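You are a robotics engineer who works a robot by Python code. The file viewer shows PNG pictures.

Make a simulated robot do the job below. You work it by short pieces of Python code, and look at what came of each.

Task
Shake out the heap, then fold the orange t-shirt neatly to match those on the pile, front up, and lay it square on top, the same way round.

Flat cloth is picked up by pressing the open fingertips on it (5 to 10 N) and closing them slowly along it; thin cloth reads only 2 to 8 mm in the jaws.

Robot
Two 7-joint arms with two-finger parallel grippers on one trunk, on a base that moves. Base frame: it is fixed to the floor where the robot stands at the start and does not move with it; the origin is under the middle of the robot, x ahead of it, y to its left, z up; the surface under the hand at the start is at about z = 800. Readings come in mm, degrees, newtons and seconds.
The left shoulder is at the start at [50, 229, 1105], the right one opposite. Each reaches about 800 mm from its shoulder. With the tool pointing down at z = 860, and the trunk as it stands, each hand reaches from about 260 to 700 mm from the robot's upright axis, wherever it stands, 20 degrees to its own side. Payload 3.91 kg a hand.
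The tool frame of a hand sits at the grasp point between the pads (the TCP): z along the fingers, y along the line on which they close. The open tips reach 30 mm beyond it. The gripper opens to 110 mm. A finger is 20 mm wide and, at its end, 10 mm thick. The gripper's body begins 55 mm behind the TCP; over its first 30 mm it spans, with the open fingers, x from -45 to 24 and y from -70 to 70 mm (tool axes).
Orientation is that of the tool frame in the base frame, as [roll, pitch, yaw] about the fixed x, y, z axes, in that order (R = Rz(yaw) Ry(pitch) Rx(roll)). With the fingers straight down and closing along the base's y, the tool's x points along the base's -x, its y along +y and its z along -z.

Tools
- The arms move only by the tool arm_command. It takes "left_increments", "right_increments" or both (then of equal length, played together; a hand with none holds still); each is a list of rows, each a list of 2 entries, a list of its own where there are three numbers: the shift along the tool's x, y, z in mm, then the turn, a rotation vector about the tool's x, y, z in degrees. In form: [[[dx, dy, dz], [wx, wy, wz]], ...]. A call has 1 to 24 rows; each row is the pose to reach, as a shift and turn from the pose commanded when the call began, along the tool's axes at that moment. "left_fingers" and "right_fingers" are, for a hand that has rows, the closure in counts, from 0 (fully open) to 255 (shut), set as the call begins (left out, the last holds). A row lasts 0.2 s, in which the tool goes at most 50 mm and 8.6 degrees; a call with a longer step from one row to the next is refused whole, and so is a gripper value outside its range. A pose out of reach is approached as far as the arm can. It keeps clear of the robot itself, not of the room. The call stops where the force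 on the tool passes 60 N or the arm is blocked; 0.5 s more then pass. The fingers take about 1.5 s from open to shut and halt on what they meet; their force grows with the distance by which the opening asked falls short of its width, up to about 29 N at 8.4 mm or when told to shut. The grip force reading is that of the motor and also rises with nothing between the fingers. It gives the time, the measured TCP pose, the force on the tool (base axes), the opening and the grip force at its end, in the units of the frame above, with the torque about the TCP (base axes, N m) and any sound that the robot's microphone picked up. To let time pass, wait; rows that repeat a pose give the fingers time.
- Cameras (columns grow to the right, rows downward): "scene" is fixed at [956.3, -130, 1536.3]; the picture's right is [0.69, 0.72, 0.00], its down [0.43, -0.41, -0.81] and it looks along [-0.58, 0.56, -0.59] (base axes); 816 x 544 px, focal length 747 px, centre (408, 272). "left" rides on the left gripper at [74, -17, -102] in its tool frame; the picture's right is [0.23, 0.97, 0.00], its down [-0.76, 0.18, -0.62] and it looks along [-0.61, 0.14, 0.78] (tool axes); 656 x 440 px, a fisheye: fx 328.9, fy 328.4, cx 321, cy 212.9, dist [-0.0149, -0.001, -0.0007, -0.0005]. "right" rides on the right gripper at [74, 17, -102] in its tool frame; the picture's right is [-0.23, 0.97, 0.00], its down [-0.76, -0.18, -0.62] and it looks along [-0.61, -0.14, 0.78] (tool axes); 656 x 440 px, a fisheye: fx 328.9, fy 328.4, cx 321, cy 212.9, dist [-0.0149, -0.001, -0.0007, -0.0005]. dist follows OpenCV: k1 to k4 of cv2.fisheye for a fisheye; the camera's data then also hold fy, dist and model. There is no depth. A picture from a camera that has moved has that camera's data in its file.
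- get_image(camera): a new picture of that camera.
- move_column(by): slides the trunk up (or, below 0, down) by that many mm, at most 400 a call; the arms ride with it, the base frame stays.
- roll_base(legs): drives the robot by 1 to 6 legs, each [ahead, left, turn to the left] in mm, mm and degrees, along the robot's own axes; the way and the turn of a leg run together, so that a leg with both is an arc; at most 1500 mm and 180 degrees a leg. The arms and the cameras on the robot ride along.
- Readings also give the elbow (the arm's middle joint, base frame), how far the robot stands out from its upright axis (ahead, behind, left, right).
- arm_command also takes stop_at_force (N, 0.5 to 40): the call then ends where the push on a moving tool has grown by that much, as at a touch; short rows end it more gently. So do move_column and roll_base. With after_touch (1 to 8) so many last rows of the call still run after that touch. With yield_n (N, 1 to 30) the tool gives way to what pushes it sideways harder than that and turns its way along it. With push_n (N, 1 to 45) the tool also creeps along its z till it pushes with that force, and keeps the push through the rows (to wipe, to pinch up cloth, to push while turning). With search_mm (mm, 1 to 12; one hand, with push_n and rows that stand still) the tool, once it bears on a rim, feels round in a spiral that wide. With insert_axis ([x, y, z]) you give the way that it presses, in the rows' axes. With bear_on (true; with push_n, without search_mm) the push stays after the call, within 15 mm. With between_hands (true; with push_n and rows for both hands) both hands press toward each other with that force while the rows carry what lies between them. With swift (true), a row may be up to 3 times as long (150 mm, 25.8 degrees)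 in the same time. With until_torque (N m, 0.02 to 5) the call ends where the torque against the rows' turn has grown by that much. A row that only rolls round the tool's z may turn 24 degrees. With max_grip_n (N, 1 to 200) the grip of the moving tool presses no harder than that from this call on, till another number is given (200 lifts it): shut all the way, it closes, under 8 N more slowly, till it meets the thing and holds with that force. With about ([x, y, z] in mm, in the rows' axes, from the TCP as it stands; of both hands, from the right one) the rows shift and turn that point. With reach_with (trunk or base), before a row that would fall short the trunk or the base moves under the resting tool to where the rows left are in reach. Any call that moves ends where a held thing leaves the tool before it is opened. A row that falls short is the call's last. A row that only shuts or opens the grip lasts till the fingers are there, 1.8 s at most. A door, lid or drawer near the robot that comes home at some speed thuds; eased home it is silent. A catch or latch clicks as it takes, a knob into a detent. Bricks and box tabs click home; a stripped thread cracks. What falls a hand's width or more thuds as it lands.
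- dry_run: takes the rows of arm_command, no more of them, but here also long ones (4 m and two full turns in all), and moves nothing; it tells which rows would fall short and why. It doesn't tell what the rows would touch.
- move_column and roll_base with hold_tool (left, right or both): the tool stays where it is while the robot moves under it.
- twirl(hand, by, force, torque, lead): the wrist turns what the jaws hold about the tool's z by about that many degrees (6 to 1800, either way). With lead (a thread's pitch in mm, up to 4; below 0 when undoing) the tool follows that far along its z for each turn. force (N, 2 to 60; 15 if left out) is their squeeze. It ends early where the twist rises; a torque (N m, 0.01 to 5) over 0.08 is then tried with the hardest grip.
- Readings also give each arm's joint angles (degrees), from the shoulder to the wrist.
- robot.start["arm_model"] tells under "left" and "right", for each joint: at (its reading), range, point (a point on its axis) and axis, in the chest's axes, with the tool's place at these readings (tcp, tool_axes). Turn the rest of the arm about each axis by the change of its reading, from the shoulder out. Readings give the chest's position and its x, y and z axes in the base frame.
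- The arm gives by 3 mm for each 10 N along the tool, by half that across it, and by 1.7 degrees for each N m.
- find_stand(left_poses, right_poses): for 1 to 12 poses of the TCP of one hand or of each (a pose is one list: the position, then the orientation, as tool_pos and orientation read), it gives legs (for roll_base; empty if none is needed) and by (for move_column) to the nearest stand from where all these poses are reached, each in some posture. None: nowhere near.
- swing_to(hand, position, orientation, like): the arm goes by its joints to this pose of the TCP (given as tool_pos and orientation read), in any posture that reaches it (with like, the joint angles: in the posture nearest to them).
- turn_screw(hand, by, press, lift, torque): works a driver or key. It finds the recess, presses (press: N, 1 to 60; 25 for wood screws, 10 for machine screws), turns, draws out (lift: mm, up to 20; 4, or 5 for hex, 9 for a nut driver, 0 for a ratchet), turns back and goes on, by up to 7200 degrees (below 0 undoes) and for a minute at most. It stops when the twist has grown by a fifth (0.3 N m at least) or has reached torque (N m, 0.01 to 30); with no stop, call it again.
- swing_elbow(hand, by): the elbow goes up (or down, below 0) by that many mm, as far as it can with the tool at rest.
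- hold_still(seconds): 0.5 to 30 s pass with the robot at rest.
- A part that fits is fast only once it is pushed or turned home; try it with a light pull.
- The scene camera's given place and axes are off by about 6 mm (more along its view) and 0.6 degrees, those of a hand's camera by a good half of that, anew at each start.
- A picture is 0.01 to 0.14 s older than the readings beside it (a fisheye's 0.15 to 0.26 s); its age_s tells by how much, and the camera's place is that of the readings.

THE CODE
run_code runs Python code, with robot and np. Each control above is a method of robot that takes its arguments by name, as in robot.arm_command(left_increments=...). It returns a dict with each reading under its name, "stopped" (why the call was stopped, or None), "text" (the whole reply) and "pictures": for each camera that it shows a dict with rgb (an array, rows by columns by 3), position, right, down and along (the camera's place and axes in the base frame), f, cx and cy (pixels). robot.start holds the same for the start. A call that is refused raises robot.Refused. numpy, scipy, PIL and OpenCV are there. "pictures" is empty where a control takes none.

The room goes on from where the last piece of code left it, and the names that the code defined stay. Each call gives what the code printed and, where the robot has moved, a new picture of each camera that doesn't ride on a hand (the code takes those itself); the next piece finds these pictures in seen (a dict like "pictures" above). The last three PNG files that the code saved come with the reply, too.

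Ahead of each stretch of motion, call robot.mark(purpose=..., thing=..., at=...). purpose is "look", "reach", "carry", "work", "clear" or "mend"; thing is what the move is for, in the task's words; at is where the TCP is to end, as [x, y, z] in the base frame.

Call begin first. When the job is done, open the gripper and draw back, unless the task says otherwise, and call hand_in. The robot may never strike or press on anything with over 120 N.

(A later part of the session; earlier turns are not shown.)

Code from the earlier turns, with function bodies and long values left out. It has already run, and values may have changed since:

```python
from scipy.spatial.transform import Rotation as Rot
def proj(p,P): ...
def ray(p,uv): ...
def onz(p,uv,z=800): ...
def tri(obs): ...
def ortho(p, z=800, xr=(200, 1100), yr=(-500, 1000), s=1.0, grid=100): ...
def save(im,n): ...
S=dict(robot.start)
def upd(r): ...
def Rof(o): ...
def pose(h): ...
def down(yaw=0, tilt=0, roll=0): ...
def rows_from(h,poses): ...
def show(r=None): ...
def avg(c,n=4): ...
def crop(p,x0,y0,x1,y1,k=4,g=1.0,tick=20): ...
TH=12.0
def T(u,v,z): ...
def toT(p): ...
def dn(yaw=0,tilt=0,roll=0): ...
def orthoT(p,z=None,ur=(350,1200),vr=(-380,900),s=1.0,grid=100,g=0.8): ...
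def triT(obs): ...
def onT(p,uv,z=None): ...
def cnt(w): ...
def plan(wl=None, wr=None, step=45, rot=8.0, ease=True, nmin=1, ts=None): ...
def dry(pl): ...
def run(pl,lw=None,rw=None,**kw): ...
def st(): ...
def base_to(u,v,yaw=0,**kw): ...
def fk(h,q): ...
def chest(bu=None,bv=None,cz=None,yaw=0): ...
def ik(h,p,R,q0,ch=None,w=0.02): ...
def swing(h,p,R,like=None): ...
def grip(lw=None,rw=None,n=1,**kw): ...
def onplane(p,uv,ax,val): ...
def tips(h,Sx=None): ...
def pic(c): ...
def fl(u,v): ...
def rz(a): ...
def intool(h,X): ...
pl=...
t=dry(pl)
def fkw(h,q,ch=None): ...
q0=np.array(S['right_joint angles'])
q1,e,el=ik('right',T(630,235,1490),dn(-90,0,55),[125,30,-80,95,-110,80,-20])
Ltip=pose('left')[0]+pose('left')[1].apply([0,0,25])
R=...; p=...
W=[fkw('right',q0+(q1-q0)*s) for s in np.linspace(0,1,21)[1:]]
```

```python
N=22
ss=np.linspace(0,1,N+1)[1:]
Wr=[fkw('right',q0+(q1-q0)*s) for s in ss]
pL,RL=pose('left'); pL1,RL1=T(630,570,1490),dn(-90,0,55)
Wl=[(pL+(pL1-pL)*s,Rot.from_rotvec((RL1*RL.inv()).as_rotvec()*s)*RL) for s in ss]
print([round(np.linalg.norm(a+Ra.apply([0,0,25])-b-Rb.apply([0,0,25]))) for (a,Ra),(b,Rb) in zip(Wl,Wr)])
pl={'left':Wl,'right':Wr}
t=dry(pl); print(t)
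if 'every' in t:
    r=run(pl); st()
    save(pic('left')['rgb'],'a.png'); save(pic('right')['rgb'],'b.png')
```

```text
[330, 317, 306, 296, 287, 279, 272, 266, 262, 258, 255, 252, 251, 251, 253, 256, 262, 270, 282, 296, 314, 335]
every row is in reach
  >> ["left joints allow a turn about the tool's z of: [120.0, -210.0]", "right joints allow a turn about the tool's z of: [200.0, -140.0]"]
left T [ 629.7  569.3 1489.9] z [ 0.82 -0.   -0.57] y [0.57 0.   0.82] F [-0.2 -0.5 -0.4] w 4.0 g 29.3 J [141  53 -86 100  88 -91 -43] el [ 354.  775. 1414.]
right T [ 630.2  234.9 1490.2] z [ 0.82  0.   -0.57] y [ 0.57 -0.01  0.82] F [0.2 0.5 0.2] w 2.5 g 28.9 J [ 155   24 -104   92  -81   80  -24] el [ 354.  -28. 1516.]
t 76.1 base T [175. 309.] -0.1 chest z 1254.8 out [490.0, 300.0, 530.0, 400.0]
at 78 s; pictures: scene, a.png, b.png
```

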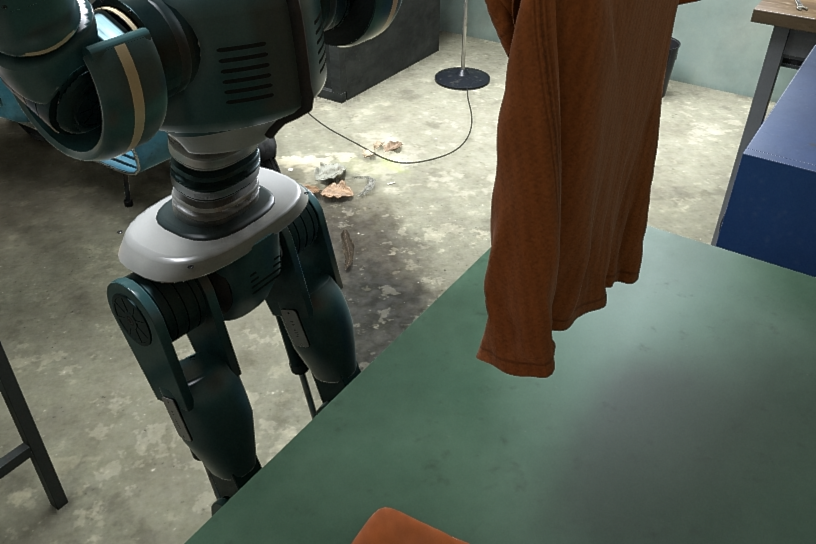

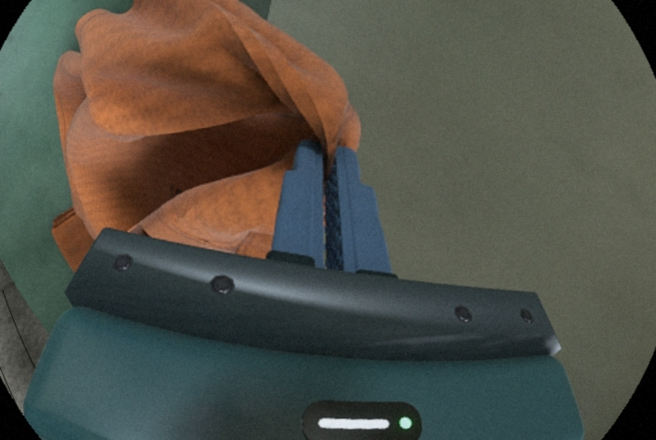

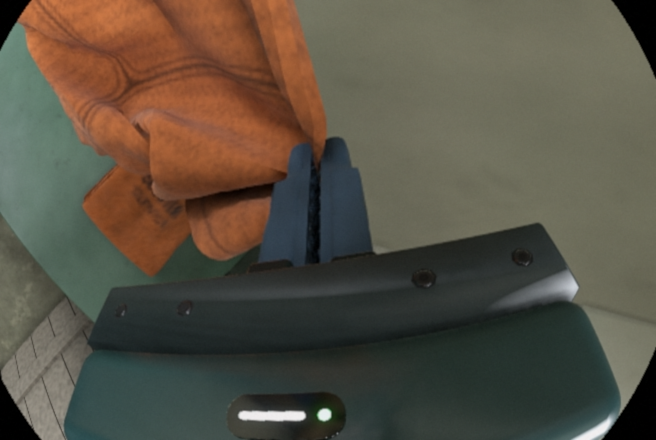

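```python
robot.mark(purpose='work',thing='shake out the t-shirt',at=T(630,222,1490).tolist())
pl=plan(wl=[(T(630,582,1490),dn(-90,0,55))],wr=[(T(630,222,1490),dn(-90,0,55))],step=7)
r=run(pl); st()
save(pic('left')['rgb'],'a.png'); save(pic('right')['rgb'],'b.png')
p=pic('scene')
for uv in [(478,357),(550,376),(605,305),(638,281)]:
    print(uv,[onplane(p,uv,0,u) for u in(600,650,700)])
```

```text
>> ["left joints allow a turn about the tool's z of: [120.0, -210.0]", "right joints allow a turn about the tool's z of: [200.0, -140.0]"]
left T [ 629.9  581.7 1491.2] z [ 0.82 -0.   -0.58] y [ 0.58 -0.    0.82] F [-0.4 -2.  -0.7] w 4.0 g 28.5 J [141  54 -85  99  88 -92 -46] el [ 352.  779. 1410.]
right T [ 629.5  222.2 1490.6] z [ 0.82 -0.   -0.58] y [0.58 0.   0.82] F [-0.2  2.1  0.2] w 2.5 g 28.7 J [ 154   26 -103   93  -82   81  -25] el [ 356.  -39. 1509.]
t 79.3 base T [175. 309.] -0.1 chest z 1254.2 out [480.0, 300.0, 530.0, 410.0]
(478, 357) [array([600., 280., 922.]), array([ 650.,  181., 1022.]), array([ 700.,   83., 1122.])]
(550, 376) [array([600., 543., 682.]), array([650., 402., 821.]), array([700., 261., 959.])]
(605, 305) [array([600., 780., 675.]), array([650., 601., 814.]), array([700., 421., 954.])]
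(638, 281) [array([600., 990., 601.]), array([650., 777., 753.]), array([700., 563., 905.])]
at 82 s; pictures: scene, a.png, b.png
```

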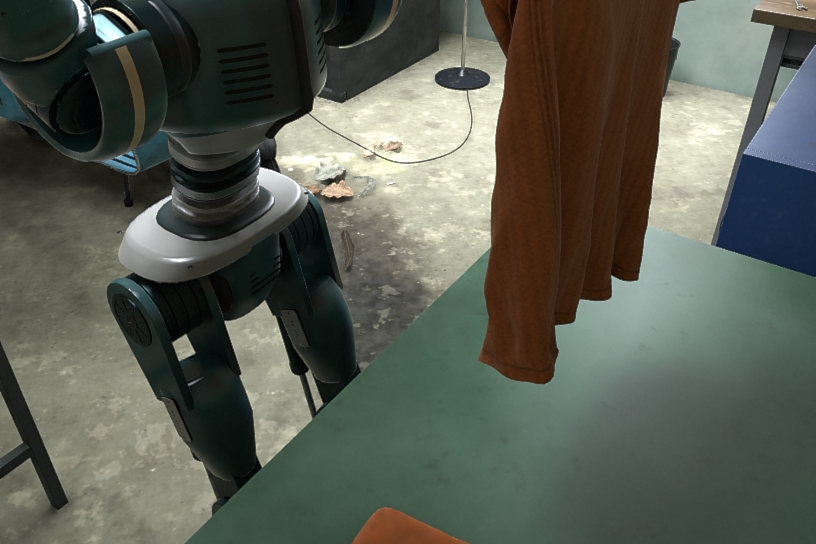

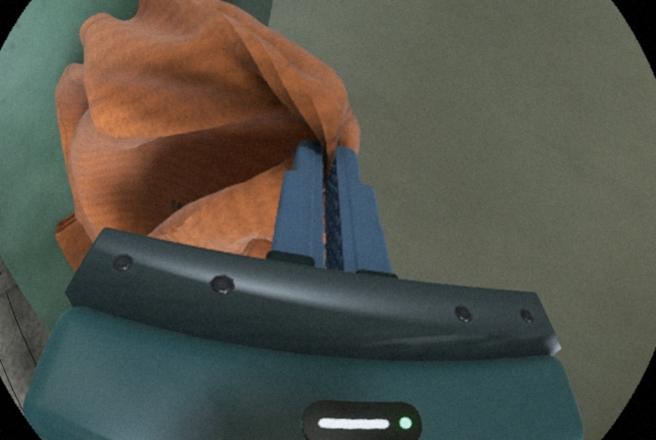

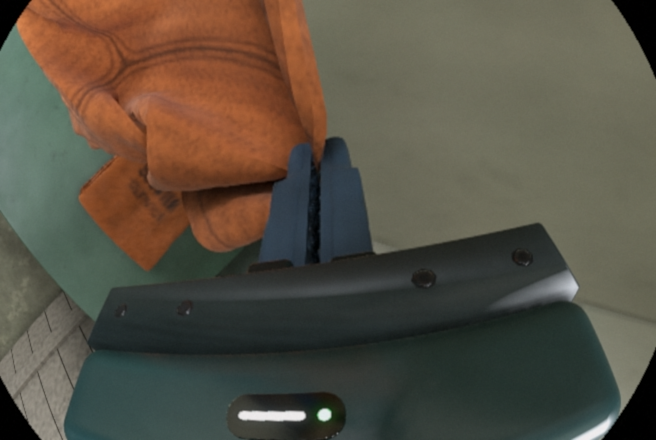

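```python
pL,RL=pose('left');pR,RR=pose('right')
seq=[(35,-90),(0,25),(35,-90),(0,25),(35,-90),(0,0),(0,0)]
pl={'left':[(pL+T(a,-2,b),RL) for a,b in seq],'right':[(pR+T(a,2,b),RR) for a,b in seq]}
t=dry(pl); print(t)
r=run(pl,swift=True); st()
save(pic('left')['rgb'],'a.png'); save(pic('right')['rgb'],'b.png')
```

```text
every row is in reach
  >> ["left joints allow a turn about the tool's z of: [120.0, -210.0]", "right joints allow a turn about the tool's z of: [200.0, -140.0]"]
left T [ 629.9  579.7 1490.7] z [ 0.82 -0.   -0.58] y [ 0.58 -0.    0.82] F [-0.3 -1.3 -0.4] w 4.0 g 29.0 J [142  54 -86  99  88 -91 -45] el [ 349.  778. 1412.]
right T [ 631.8  223.5 1489.3] z [ 0.82 -0.   -0.57] y [0.58 0.   0.82] F [0.2 1.6 0. ] w 2.5 g 29.5 J [ 154   26 -103   93  -82   81  -25] el [ 356.  -36. 1510.]
t 84.2 base T [175. 309.] -0.1 chest z 1254.2 out [490.0, 300.0, 530.0, 410.0]
at 86 s; pictures: scene, a.png, b.png
```

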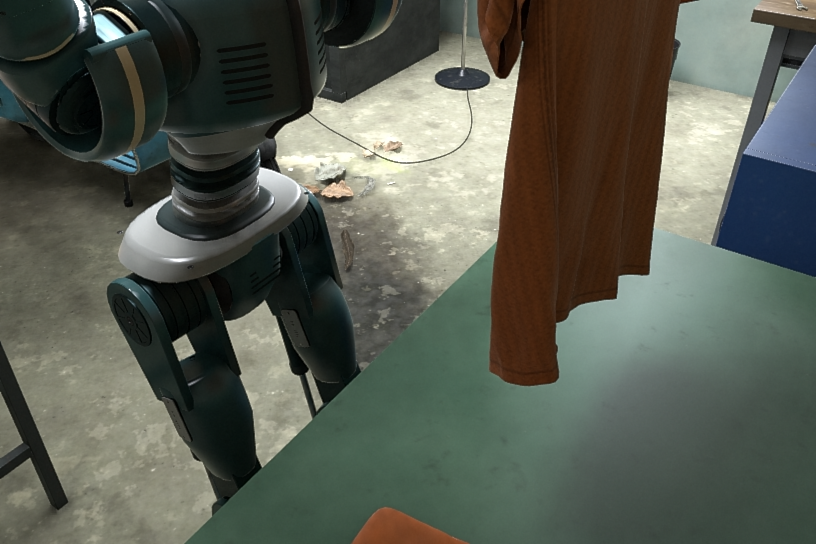

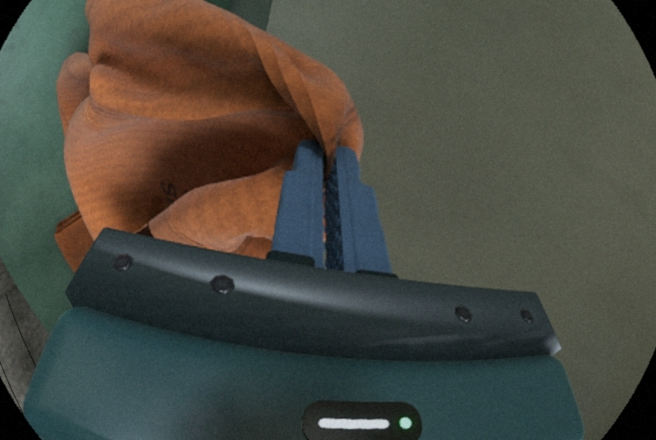

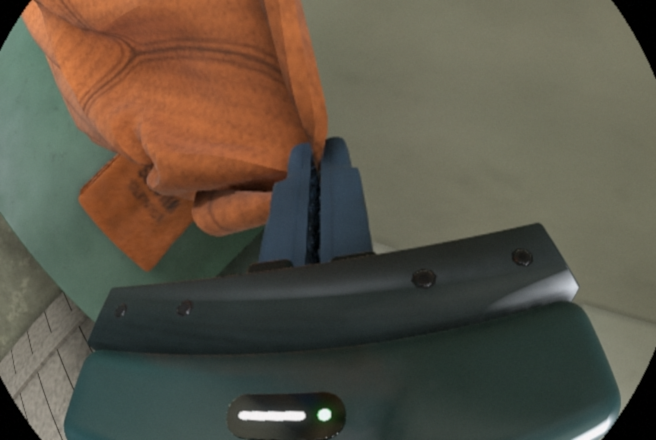

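```python
P11={c:avg(c,3) for c in ['left','right','scene']}
for uv in [(130,55),(280,70),(85,115),(120,0),(150,185),(200,225)]:
    w=toT(ray(P11['right'],uv)); o=toT(P11['right']['position'])
    print(uv,[np.round(o+w*d) for d in (150,220,300)])
save(crop(P11['scene'],450,0,720,400,2.7,0.5),'a.png')
save(crop(P11['right'],0,0,360,280,3,0.7),'b.png')
save(crop(P11['left'],30,0,390,280,3,0.7),'c.png')
```

```text
(130, 55) [array([ 614.,  300., 1422.]), array([ 640.,  301., 1357.]), array([ 670.,  302., 1283.])]
(280, 70) [array([ 661.,  268., 1457.]), array([ 709.,  254., 1408.]), array([ 765.,  238., 1352.])]
(85, 115) [array([ 587.,  287., 1414.]), array([ 600.,  281., 1346.]), array([ 616.,  275., 1267.])]
(120, 0) [array([ 616.,  325., 1425.]), array([ 644.,  337., 1362.]), array([ 675.,  352., 1290.])]
(150, 185) [array([ 595.,  245., 1426.]), array([ 613.,  221., 1362.]), array([ 633.,  192., 1290.])]
(200, 225) [array([ 602.,  221., 1440.]), array([ 622.,  185., 1384.]), array([ 646.,  144., 1319.])]
at 88 s; pictures: a.png, b.png, c.png
```

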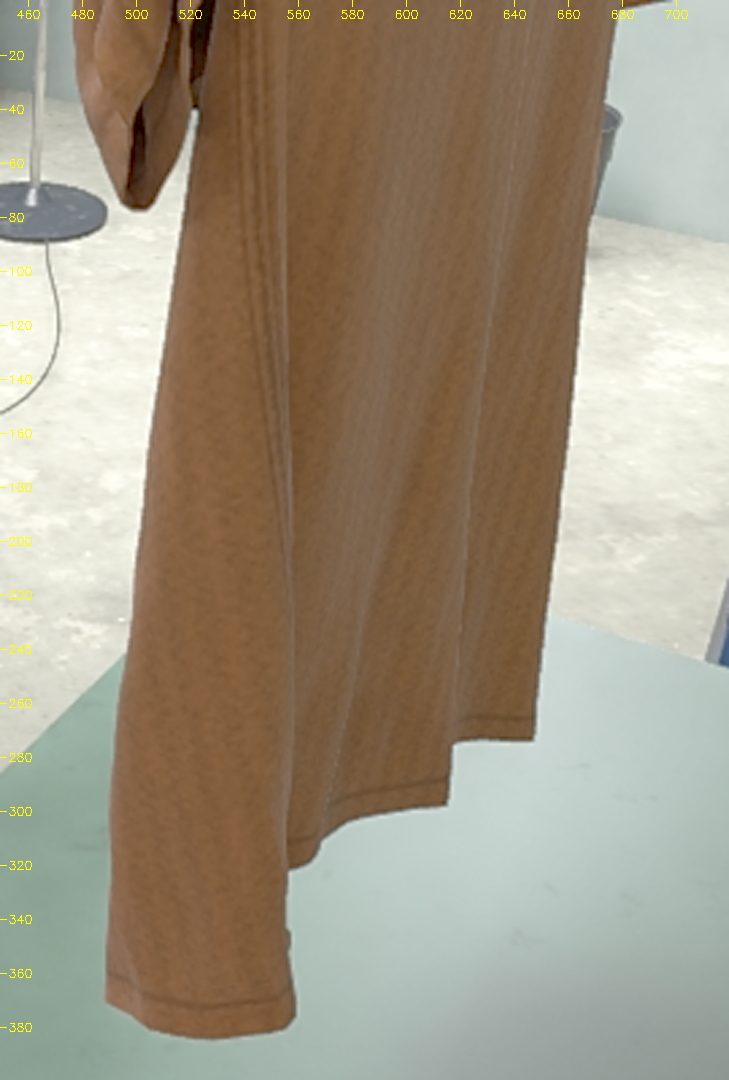

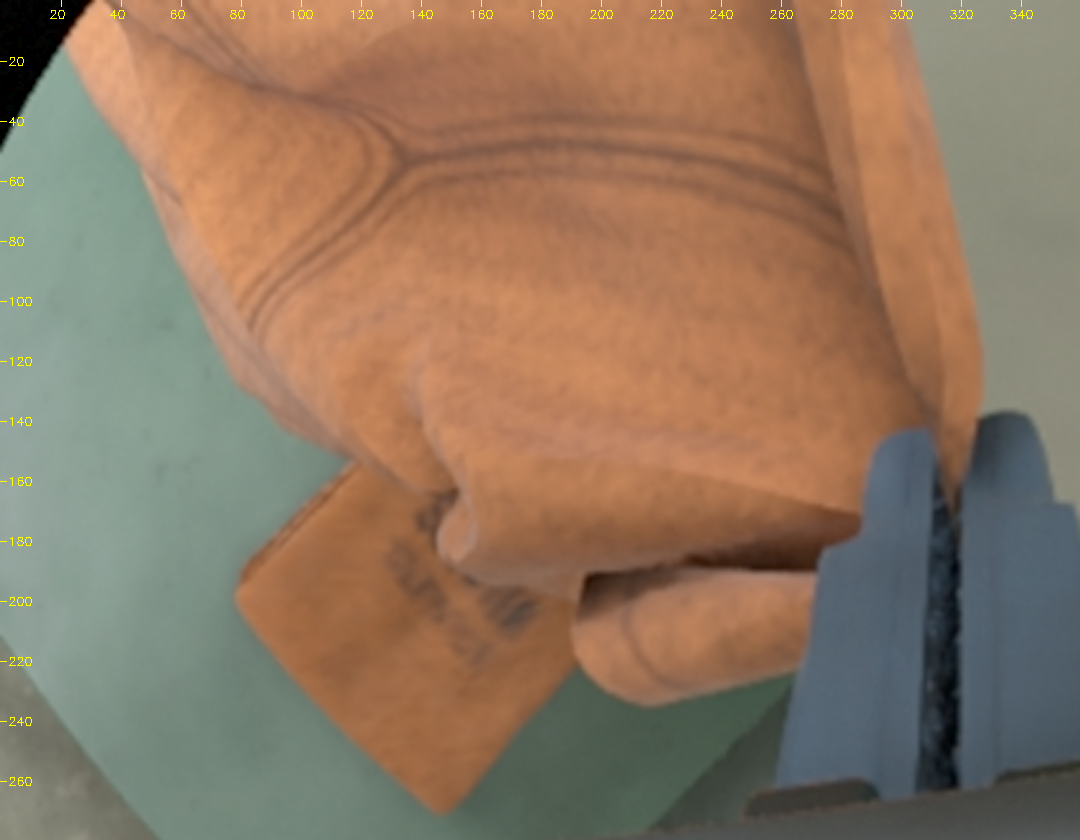

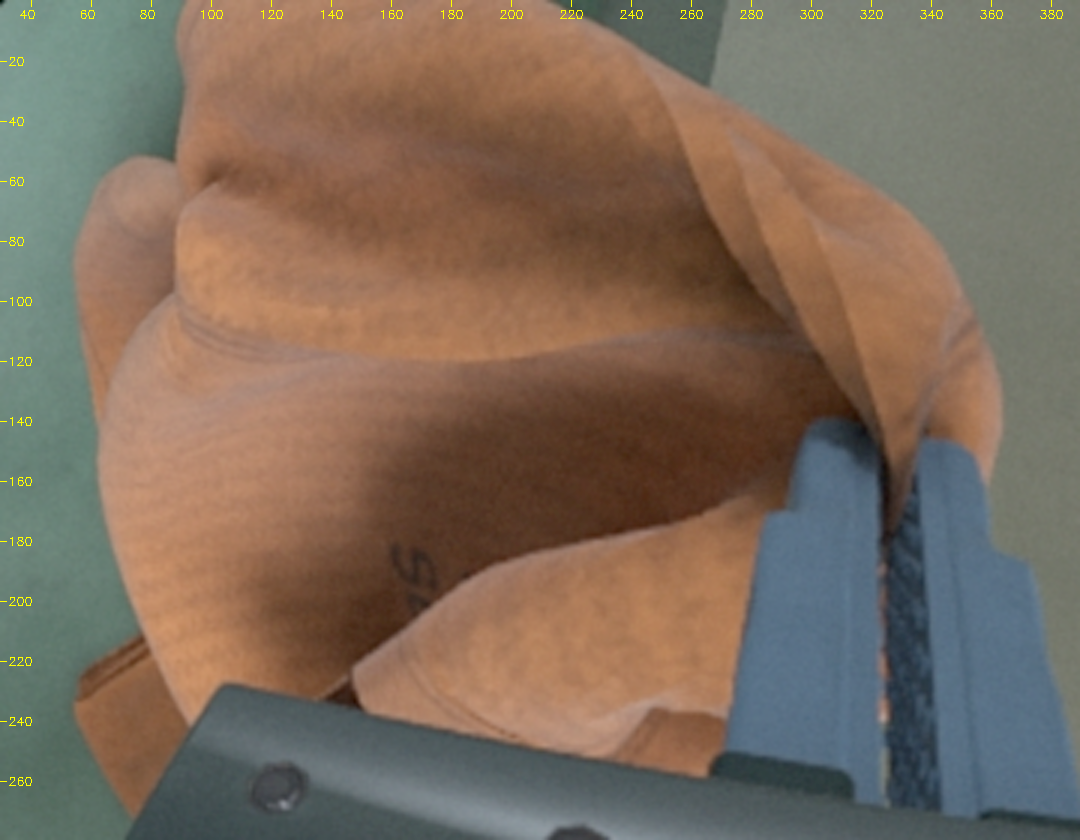

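```python
def lean(az,ang,yaw=0):
    # fingers leaned by ang toward table azimuth az, from dn(yaw)
    ax=T(np.sin(np.radians(az)),-np.cos(np.radians(az)),0)
    return Rot.from_rotvec(ax*np.radians(ang))*dn(yaw)
def tipp(u,v,z,R,d=22): return (T(u,v,z)-R.apply([0,0,d]),R)
def virt(W,bu,bv,yaw,dz=0):
    b=S['robot x, y, heading']; Rr=rz(b[2]-TH-yaw)
    return [(Rr.apply(p-T(bu,bv,0))+np.array([b[0],b[1],-dz]),Rr*R) for p,R in W]
def dryv(wl,wr,bu,bv,yaw,dz=0):
    a={}
    if wl: a['left_increments']=rows_from('left',virt(wl,bu,bv,yaw,dz))
    if wr: a['right_increments']=rows_from('right',virt(wr,bu,bv,yaw,dz))
    return robot.dry_run(**a)['text']
print(toT(lean(0,30).apply([0,0,1])),toT(lean(90,30).apply([0,0,1])))
def layV(uc,az_r,an_r,az_l,an_l):
    vs=[830,690,500,320,240]; zs=[1430,1280,1080,880,812]
    wr=[tipp(uc+178,v,z,lean(a,b)) for v,z,a,b in zip(vs,zs,az_r,an_r)]
    wl=[tipp(uc-178,v,z,lean(a,b)) for v,z,a,b in zip(vs,zs,az_l,an_l)]
    return wl,wr
wl,wr=layV(675,[50,45,30,0,0],[75,55,35,20,20],[40,20,-60,-75,-75],[45,20,10,30,35])
for bu,bv,yw in [(210,520,20),(210,520,35),(210,450,35),(200,480,10),(200,450,25),(180,450,20)]:
    ch=chest(bu,bv,1280,yw); out=[]
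    for h,W in(('left',wl),('right',wr)):
        q=S[h+'_joint angles']; es=[]
        for p,R in W:
            q,e,el=ik(h,p,R,q,ch); es.append(int(e))
        out.append(es)
    print(bu,bv,yw,out)
    print('   ',dryv(wl,wr,bu,bv,yw,25))
```

```text
[ 5.00000000e-01  1.16756713e-16 -8.66025404e-01] [ 5.89091913e-17  5.00000000e-01 -8.66025404e-01]
210 520 20 [[0, 0, 0, 0, 27], [0, 0, 0, 0, 0]]
    left hand would fall short: row 5 (row 5: the arm would meet the robot's body; short by 97.0 mm and 5.0 degrees; no clear posture reaches the last pose from here; it does with the base -71.0 mm ahead and -71.0 to the left and the trunk moved by -150.0; with reach_with the robot looks for a place from which the rows are in reach)
210 520 35 [[0, 0, 0, 15, 58], [0, 0, 0, 0, 0]]
    left hand would fall short: row 3, 4, 5 (row 3: the arm would meet the robot's body; short by 31.0 mm and 2.0 degrees; no clear posture reaches the last pose from here; it does with the base -141.0 mm ahead and -141.0 to the left; with reach_with the robot looks for a place from which the rows are in reach)
210 450 35 [[0, 0, 0, 0, 11], [0, 0, 0, 0, 0]]
    left hand would fall short: row 4, 5 (row 4: the arm would meet the robot's body; short by 33.0 mm and 3.0 degrees; no clear posture reaches the last pose from here; it does with the base -71.0 mm ahead and -71.0 to the left; with reach_with the robot looks for a place from which the rows are in reach)
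200 480 10 [[0, 0, 0, 0, 0], [19, 0, 0, 0, 0]]
    right hand would fall short: row 1 (row 1: joint 2 at its end (1 is at the shoulder); short by 22.0 mm and 4.0 degrees; another posture of the arm reaches the last pose; with reach_with the robot looks for a place from which the rows are in reach)
200 450 25 [[0, 0, 0, 0, 0], [0, 0, 0, 0, 0]]
    left hand would fall short: row 5 (row 5: the arm would meet the robot's body; short by 35.0 mm and 2.0 degrees; no clear posture reaches the last pose from here; it does with the base -71.0 mm ahead and -71.0 to the left; it does with the tool turned by [-15.0, 3.0, -2.0] degrees about the base axes; with reach_with the robot looks for a place from which the rows are in reach)
180 450 20 [[0, 0, 0, 0, 0], [13, 0, 0, 0, 0]]
    left hand would fall short: row 5 (row 5: the arm would meet the robot's body; short by 16.0 mm and 1.0 degrees; another posture of the arm reaches the last pose; with reach_with the robot looks for a place from which the rows are in reach)
right hand would fall short: row 1 (row 1: the arm is stretched; short by 17.0 mm and 3.0 degrees; another posture of the arm reaches the last pose; with reach_with the robot looks for a place from which the rows are in reach)
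at 88 s; pictures: scene
```

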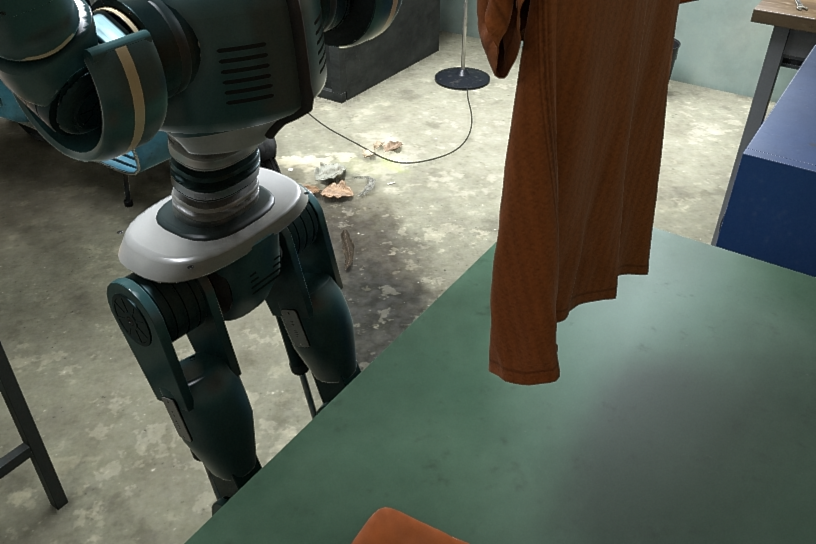

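```python
uc=675; hw=178
SA=(190,560,30); SB=(190,330,20)
def pair(v,z,azr,anr,azl,anl): return tipp(uc-hw,v,z,lean(azl,anl)),tipp(uc+hw,v,z,lean(azr,anr))
K=[pair(835,1470,35,65,30,45),pair(830,1390,35,55,30,35),pair(690,1240,30,35,10,20),pair(550,1095,10,22,0,5),
   pair(400,940,10,18,0,0),pair(290,845,10,15,0,0),pair(245,808,10,15,0,0)]
KL=[k[0] for k in K]; KR=[k[1] for k in K]
print('A',dryv(KL[:4],KR[:4],*SA))
print('B',dryv(KL[3:],KR[3:],*SB))
l0,r0=virt([KL[0]],*SA)[0],virt([KR[0]],*SA)[0]
print(toT(l0[0]),toT(r0[0]))
def tipof(W): return W[0]+W[1].apply([0,0,22])
def mid(a,b,s):
    return (a[0]+(b[0]-a[0])*s,Rot.from_rotvec((b[1]*a[1].inv()).as_rotvec()*s)*a[1])
def keep(pl,d):
    # keep the two pinches no farther apart than d, and not much closer
    for i,(a,b) in enumerate(zip(pl['left'],pl['right'])):
        x=tipof(a)-tipof(b); n=np.linalg.norm(x); c=(d-n)/2*x/n
        pl['left'][i]=(a[0]+c,a[1]); pl['right'][i]=(b[0]-c,b[1])
    return pl
pl=keep(plan(wl=[l0],wr=[r0],step=35,rot=6),354)
print(len(pl['left']),dry(pl))
```

```text
A every row is in reach
B every row is in reach
[ 563.19614348  392.79482488 1485.55634919] [ 866.88047369  212.52674302 1479.29760176]
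11 every row is in reach
at 88 s; pictures: scene
```

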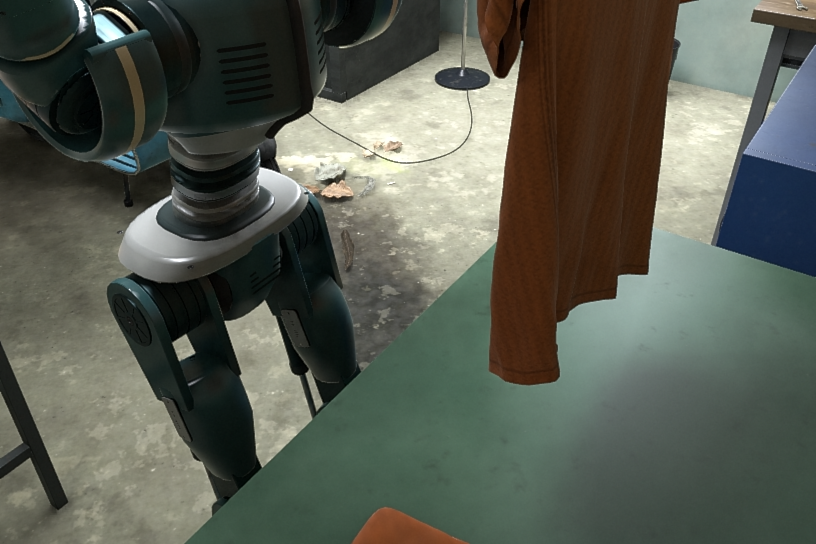

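```python
robot.mark(purpose='carry',thing='the t-shirt, to lay it face down on the table',at=KR[0][0].tolist())
r=run(pl); 
r=base_to(*SA); st()
P12={c:avg(c,2) for c in ['left','right','scene']}
save(P12['left']['rgb'],'a.png'); save(P12['right']['rgb'],'b.png')
```

```text
>> ["left joints allow a turn about the tool's z of: [210.0, -140.0]", "right joints allow a turn about the tool's z of: [280.0, -60.0]"]
STOPPED stopped in leg 1: the robot was blocked (the scanner: something stands in the base's way); the commanded pose is now the measured one
left T [ 521.1  732.7 1485.5] z [ 0.65  0.28 -0.7 ] y [-0.02  0.93  0.35] F [ 0.5 -0.3 -0.5] w 4.0 g 28.6 J [ 147   27  -85   95  102 -100   39] el [ 246.  906. 1495.]
right T [ 867.   688.2 1480.5] z [ 0.8   0.43 -0.42] y [-0.18  0.84  0.52] F [-0.8  0.1 -0.3] w 2.5 g 28.8 J [ 130   12 -105   50  -94   56 -106] el [ 573.  367. 1446.]
t 97.8 base T [198. 504.] 23.2 chest z 1254.4 out [720.0, 300.0, 410.0, 340.0]
at 99 s; pictures: scene, a.png, b.png
```

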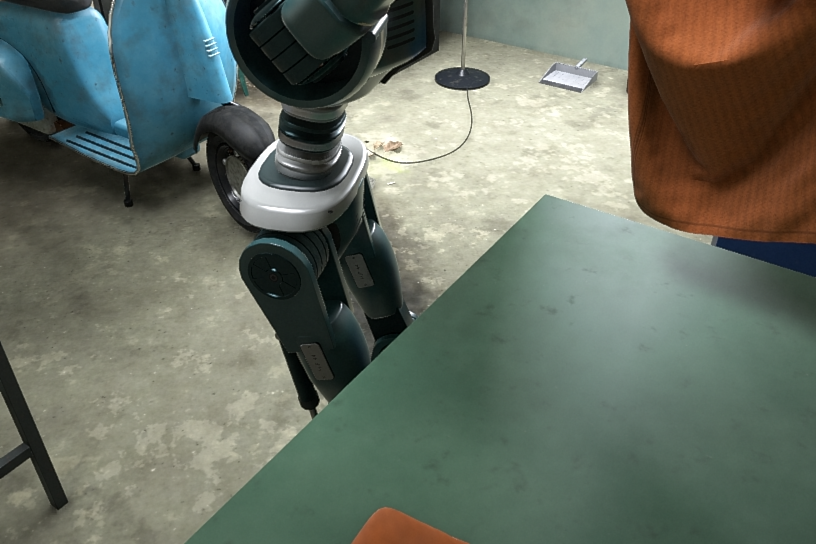

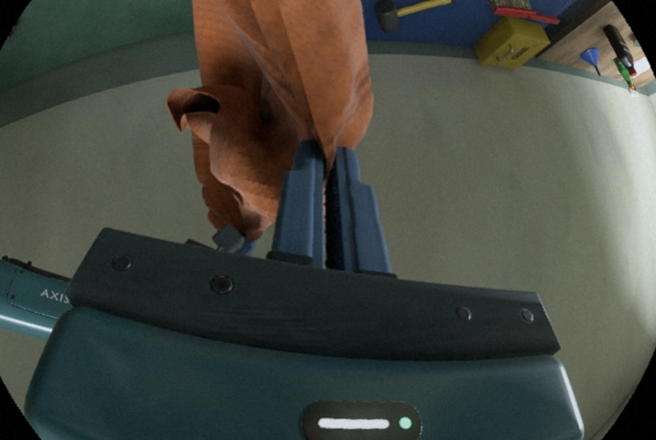

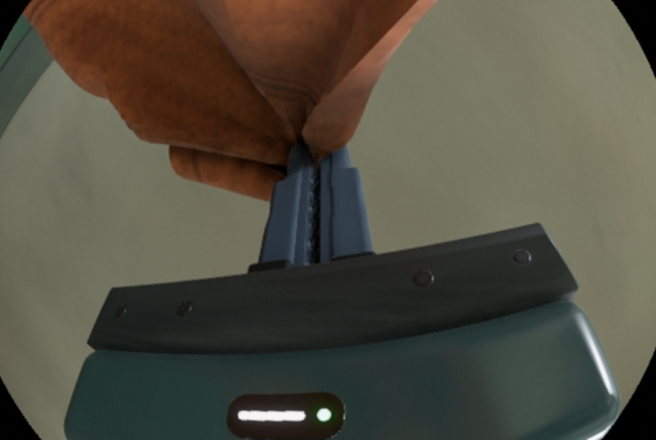

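```python
print(r['text'])
K=[pair(830,1455,35,65,30,45),pair(830,1385,35,58,30,35),pair(690,1240,30,35,10,20),pair(550,1095,10,22,0,5),
   pair(400,940,10,18,0,0),pair(290,845,10,15,0,0),pair(245,808,10,15,0,0)]
KL=[k[0] for k in K]; KR=[k[1] for k in K]
pl=keep(plan(wl=KL[:4],wr=KR[:4],step=35,rot=6),354)
print(len(pl['left']),dry(pl))
pl2=keep(plan(wl=KL[:5],wr=KR[:5],step=35,rot=6),354)
print(len(pl2['left']),dry(pl2))
pl3=keep(plan(wl=KL,wr=KR,step=35,rot=6),354)
print(len(pl3['left']),dry(pl3))
```

```text
time: 97.8
left_tool_pos: [357.4, 825.0, 1485.5]
left_orientation: [153.3, 37.9, 176.3]
left_force: [0.6, -0.2, -0.5]
left_moment: [0.03, 0.0, -0.04]
left_width: 4.0
left_gripper_force: 28.6
left_joint angles: [147.0, 26.8, -84.8, 94.6, 101.5, -99.6, 39.4]
left_elbow: [51.9, 937.2, 1495.2]
right_tool_pos: [705.0, 853.4, 1480.5]
right_orientation: [128.9, 48.1, 161.5]
right_force: [-0.8, -0.1, -0.3]
right_moment: [-0.03, 0.13, -0.01]
right_width: 2.5
right_gripper_force: 28.8
right_joint angles: [129.6, 12.0, -104.8, 50.1, -94.0, 56.0, -105.6]
right_elbow: [484.0, 478.1, 1446.0]
trunk travel left (down, up): [-474.0, 29.0]
robot x, y, heading: [88.7, 534.5, 35.2]
stands out: [720.0, 300.0, 410.0, 340.0]
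chest position: [89.0, 533.4, 1254.4]
chest axes: [[0.8147, 0.5799, -0.0001], [-0.5799, 0.8147, 0.0], [0.0001, 0.0001, 1.0]]
stops so far: 1
stopped in leg 1: the robot was blocked (the scanner: something stands in the base's way); the commanded pose is now the measured one
25 right hand would fall short: row 5, 6 (row 5: joint 4 at its end (1 is at the shoulder); short by 11.0 mm and 0.0 degrees; another posture of the arm reaches the last pose; with reach_with the robot looks for a place from which the rows are in reach)
33 left hand would fall short: row 24 (row 24: joint 2 at its end (1 is at the shoulder); short by 12.0 mm and 0.0 degrees; no clear posture reaches the last pose from here; it does with the base -71.0 mm ahead and -71.0 to the left; it does with the tool turned by [-15.0, -3.0, 0.0] degrees about the base axes; with reach_with the robot looks for a place from which the rows are in reach)
right hand would fall short: row 4 (row 4: the arm is stretched; short by 13.0 mm and 1.0 degrees; another posture of the arm reaches the last pose; with reach_with the robot looks for a place from which the rows are in reach)
41 left hand would fall short: row 20, 21, 22, 23, 24 (row 20: joint 2 at its end (1 is at the shoulder); short by 50.0 mm and 0.0 degrees; no clear posture reaches the last pose from here; it does with the base -212.0 mm ahead and -212.0 to the left; with reach_with the robot looks for a place from which the rows are in reach)
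right hand would fall short: row 4 (row 4: the arm is stretched; short by 16.0 mm and 1.0 degrees; another posture of the arm reaches the last pose; with reach_with the robot looks for a place from which the rows are in reach)
at 99 s; pictures: scene
```

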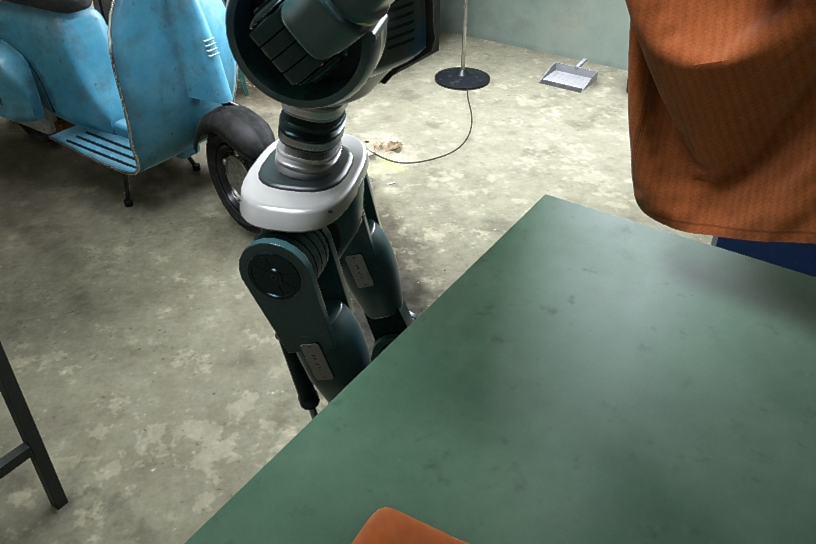

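```python
K=[pair(815,1440,40,74,30,45),pair(815,1385,40,70,30,35),pair(685,1245,33,46,10,20),pair(545,1100,15,28,0,5),
   pair(400,945,10,20,0,0),pair(290,845,10,15,0,0),pair(245,808,10,15,0,0)]
KL=[k[0] for k in K]; KR=[k[1] for k in K]
pl=keep(plan(wl=KL[:4],wr=KR[:4],step=38,rot=7),354)
t=dry(pl); print(len(pl['left']),t)
if 'every' in t:
    robot.mark(purpose='carry',thing='the t-shirt, laid face down on the table',at=KR[-1][0].tolist())
    r=run(pl); st()
```

```text
20 every row is in reach
  >> ["left joints allow a turn about the tool's z of: [250.0, -120.0]", "right joints allow a turn about the tool's z of: [270.0, -60.0]", 'stops so far: 1']
left T [ 496.4  544.5 1121.8] z [ 0.08  0.   -1.  ] y [-0.  1.  0.] F [ 0.5 -0.2 -0.5] w 3.8 g 29.0 J [116   0 -99 110 107 -73  83] el [ 417.  828. 1387.]
right T [ 841.3  541.3 1119.4] z [ 0.45  0.12 -0.88] y [-0.03  0.99  0.12] F [-0.5 -0.1 -0.2] w 2.5 g 29.1 J [ 115   35 -122   87  -94   60 -103] el [ 623.  257. 1356.]
t 103.0 base T [198. 504.] 23.2 chest z 1254.8 out [630.0, 300.0, 300.0, 470.0]
at 103 s; pictures: scene
```

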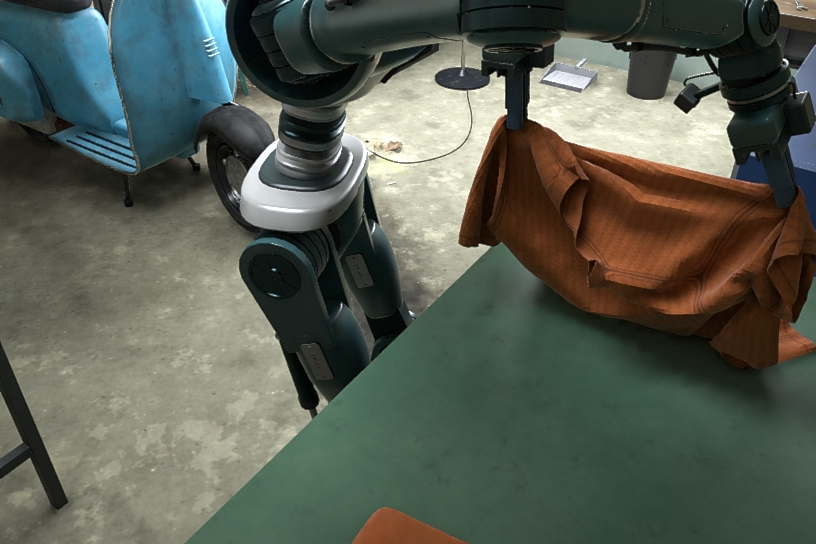

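```python
save(crop(avg('scene',2),440,90,816,400,3,0.6),'a.png')
r=base_to(190,335,18,hold_tool='both'); st()
save(crop(avg('scene',2),440,90,816,400,3,0.6),'b.png')
```

```text
left T [ 493.9  552.1 1121.6] z [ 0.08 -0.   -1.  ] y [ 0.  1. -0.] F [ 0.5 -0.1 -0.5] w 3.8 g 28.2 J [ 117   37 -107  124  103  -76   65] el [ 333.  809. 1365.]
right T [ 840.   550.  1119.3] z [ 0.46  0.12 -0.88] y [-0.03  0.99  0.12] F [-0.9  0.3 -0.3] w 2.5 g 29.0 J [ 101   -6 -113   37  -85   65 -116] el [ 578.  283. 1305.]
t 109.6 base T [187. 339.] 17.9 chest z 1254.4 out [710.0, 300.0, 470.0, 300.0]
at 111 s; pictures: scene, a.png, b.png
```

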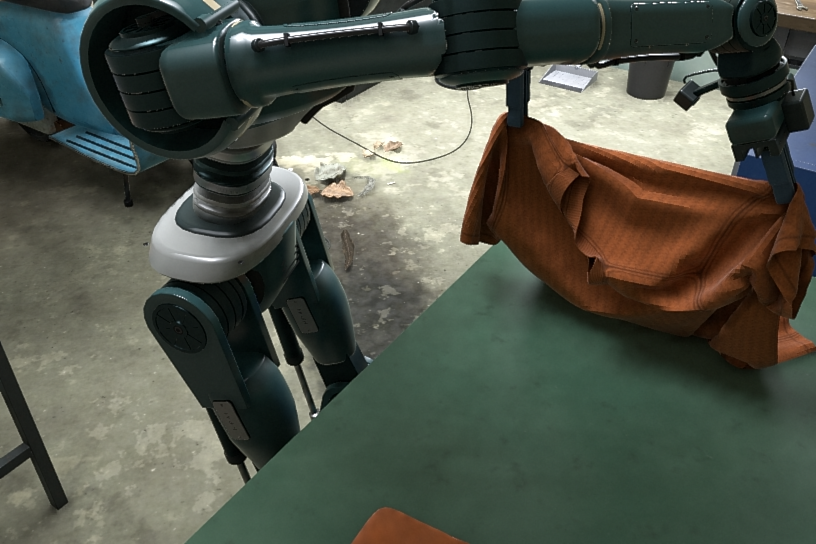

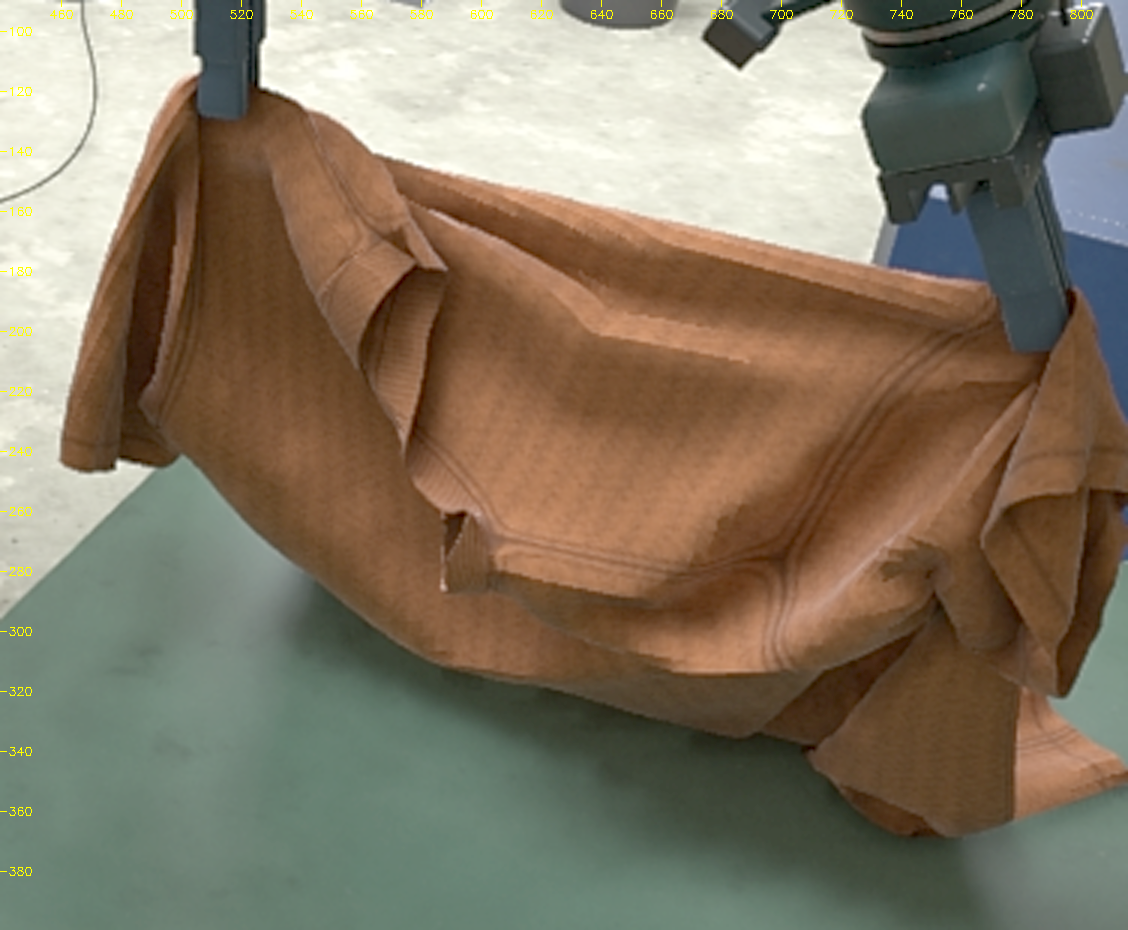

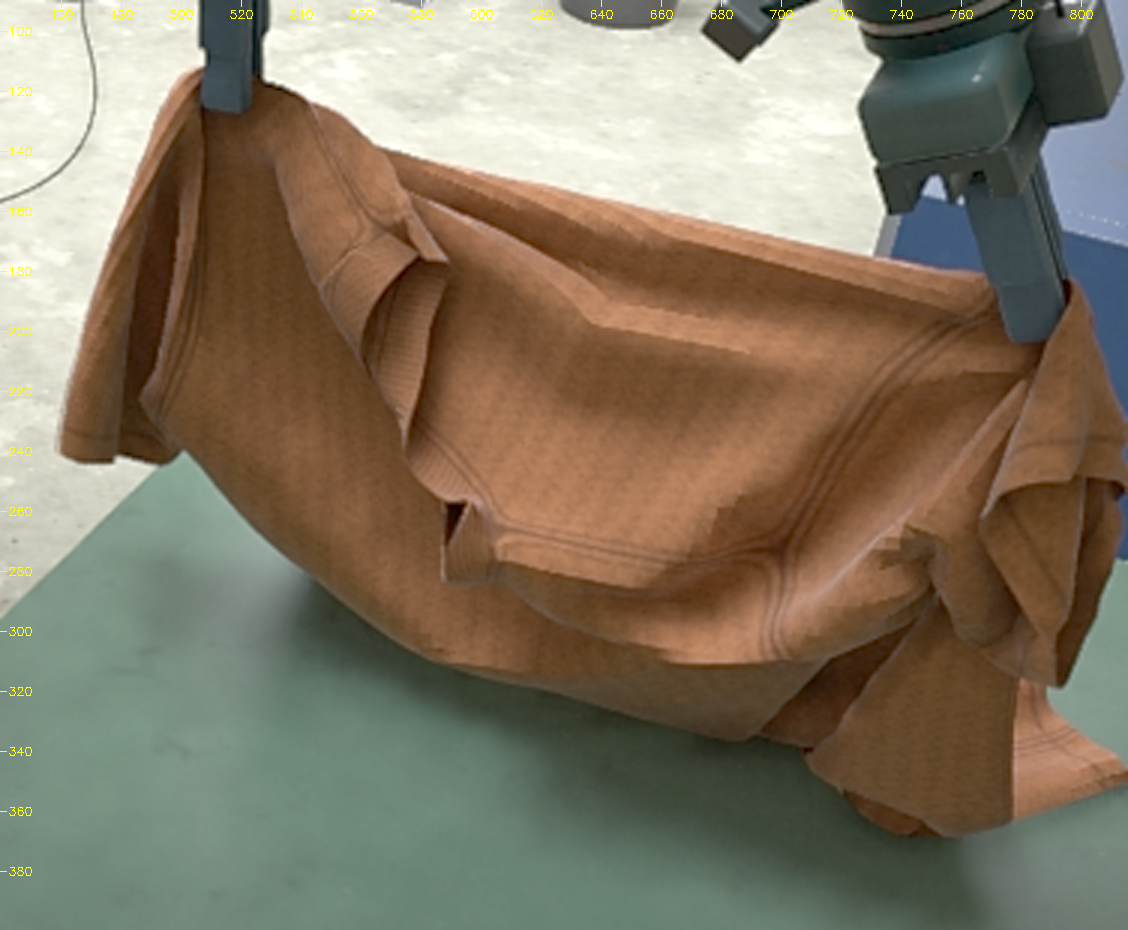

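```python
p=pic('scene')
print([onplane(p,(700,272),1,v) for v in(480,520,560)])
robot.mark(purpose='mend',thing='the t-shirt, set down to grip the shoulder anew',at=T(850,440,835).tolist())
wl=[tipp(497,420,985,dn()),tipp(500,340,915,dn()),tipp(515,345,900,dn())]
wr=[tipp(850,420,985,lean(15,25)),tipp(850,345,905,lean(10,20)),tipp(845,445,822,lean(15,25))]
pl=plan(wl=wl,wr=wr,step=35,rot=7)
t=dry(pl); print(len(pl['left']),t)
if 'every' in t:
    r=run(pl); st()
    save(crop(avg('scene',2),380,200,816,544,2.8,0.6),'b.png')
    save(pic('right')['rgb'],'a.png')
```

```text
[array([ 789.,  480., 1006.]), array([783., 520., 980.]), array([777., 560., 954.])]
16 every row is in reach
  >> ["left joints allow a turn about the tool's z of: [250.0, -90.0]", "right joints allow a turn about the tool's z of: [280.0, -60.0]", 'stops so far: 1']
left T [514.9 344.8 922.6] z [-0. -0. -1.] y [-0.  1. -0.] F [ 0.3 -0.1 -0.5] w 3.8 g 28.7 J [  91   -8 -117   95   89  -63   85] el [ 472.  610. 1249.]
right T [835.2 442.7 843. ] z [ 0.41  0.11 -0.91] y [-0.02  0.99  0.11] F [-0.1 -1.1  2.9] w 2.5 g 29.4 J [  76    5 -122   43  -99   41 -108] el [ 595.  222. 1170.]
t 114.2 base T [187. 339.] 17.9 chest z 1253.5 out [670.0, 300.0, 300.0, 310.0]
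at 115 s; pictures: scene, b.png, a.png
```

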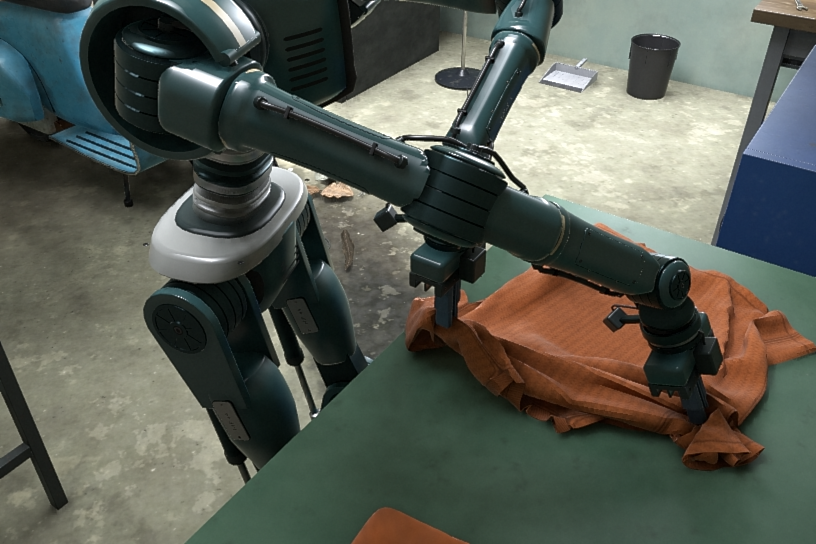

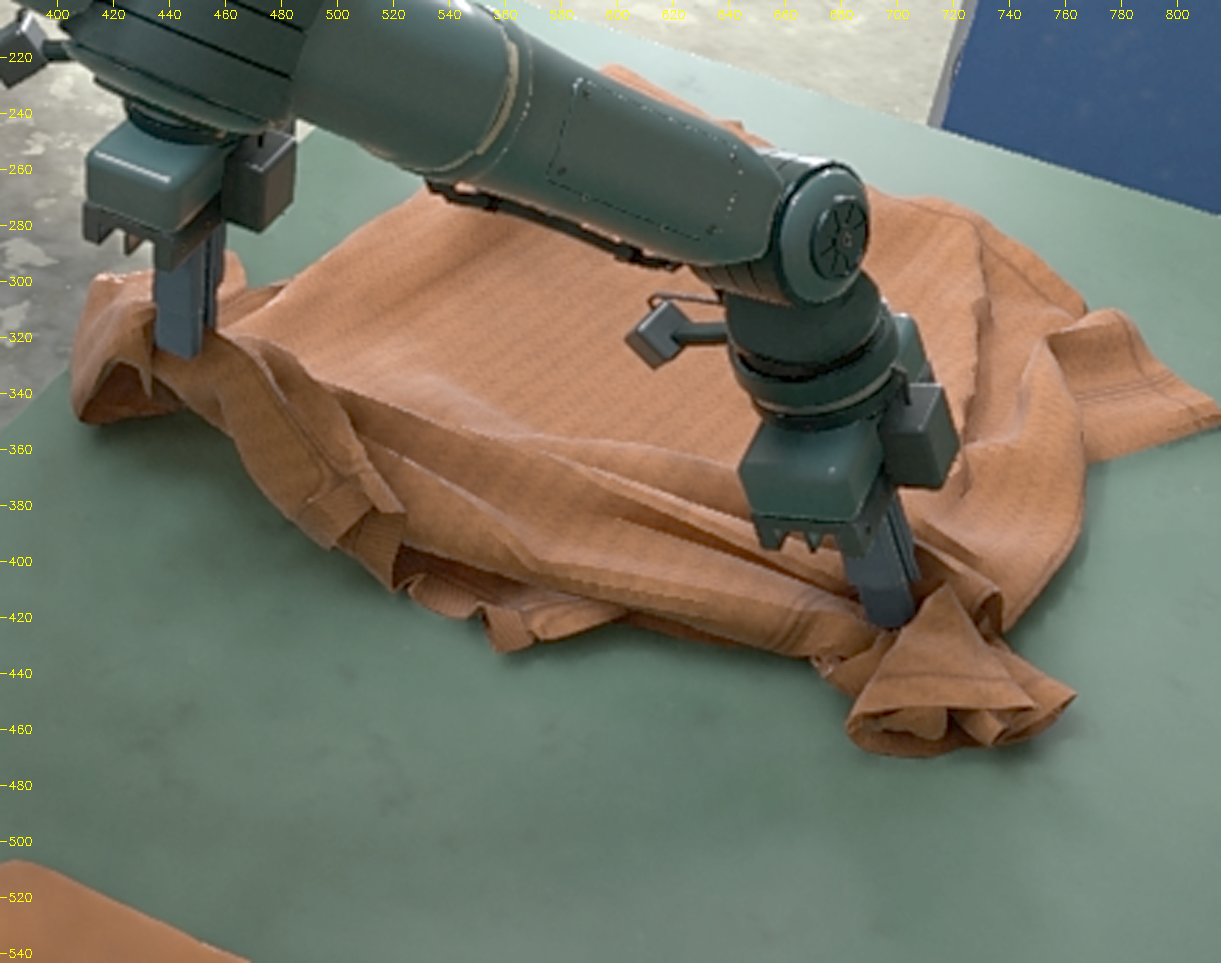

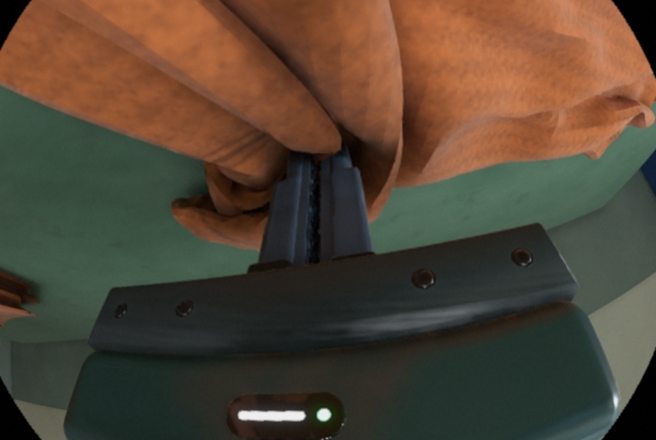

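```python
wl=[tipp(515,380,885,dn()),tipp(520,440,860,dn())]
wr=[tipp(835,510,870,lean(20,28)),tipp(815,610,860,lean(30,32))]
pl=plan(wl=wl,wr=wr,step=30,rot=7)
t=dry(pl); print(len(pl['left']),t)
if 'every' in t:
    robot.mark(purpose='mend',thing='the t-shirt, to bare its shoulder',at=wr[-1][0].tolist())
    r=run(pl); st()
    save(crop(avg('scene',2),380,200,816,544,2.8,0.6),'b.png')
    save(pic('right')['rgb'],'a.png')
    save(pic('left')['rgb'],'c.png')
```

```text
7 right hand would fall short: row 6, 7 (row 6: joint 2 at its end (1 is at the shoulder); short by 7.0 mm and 0.0 degrees; the last pose is in reach with the trunk moved by -100.0 mm; with reach_with the robot looks for a place from which the rows are in reach)
at 115 s; pictures: scene
```

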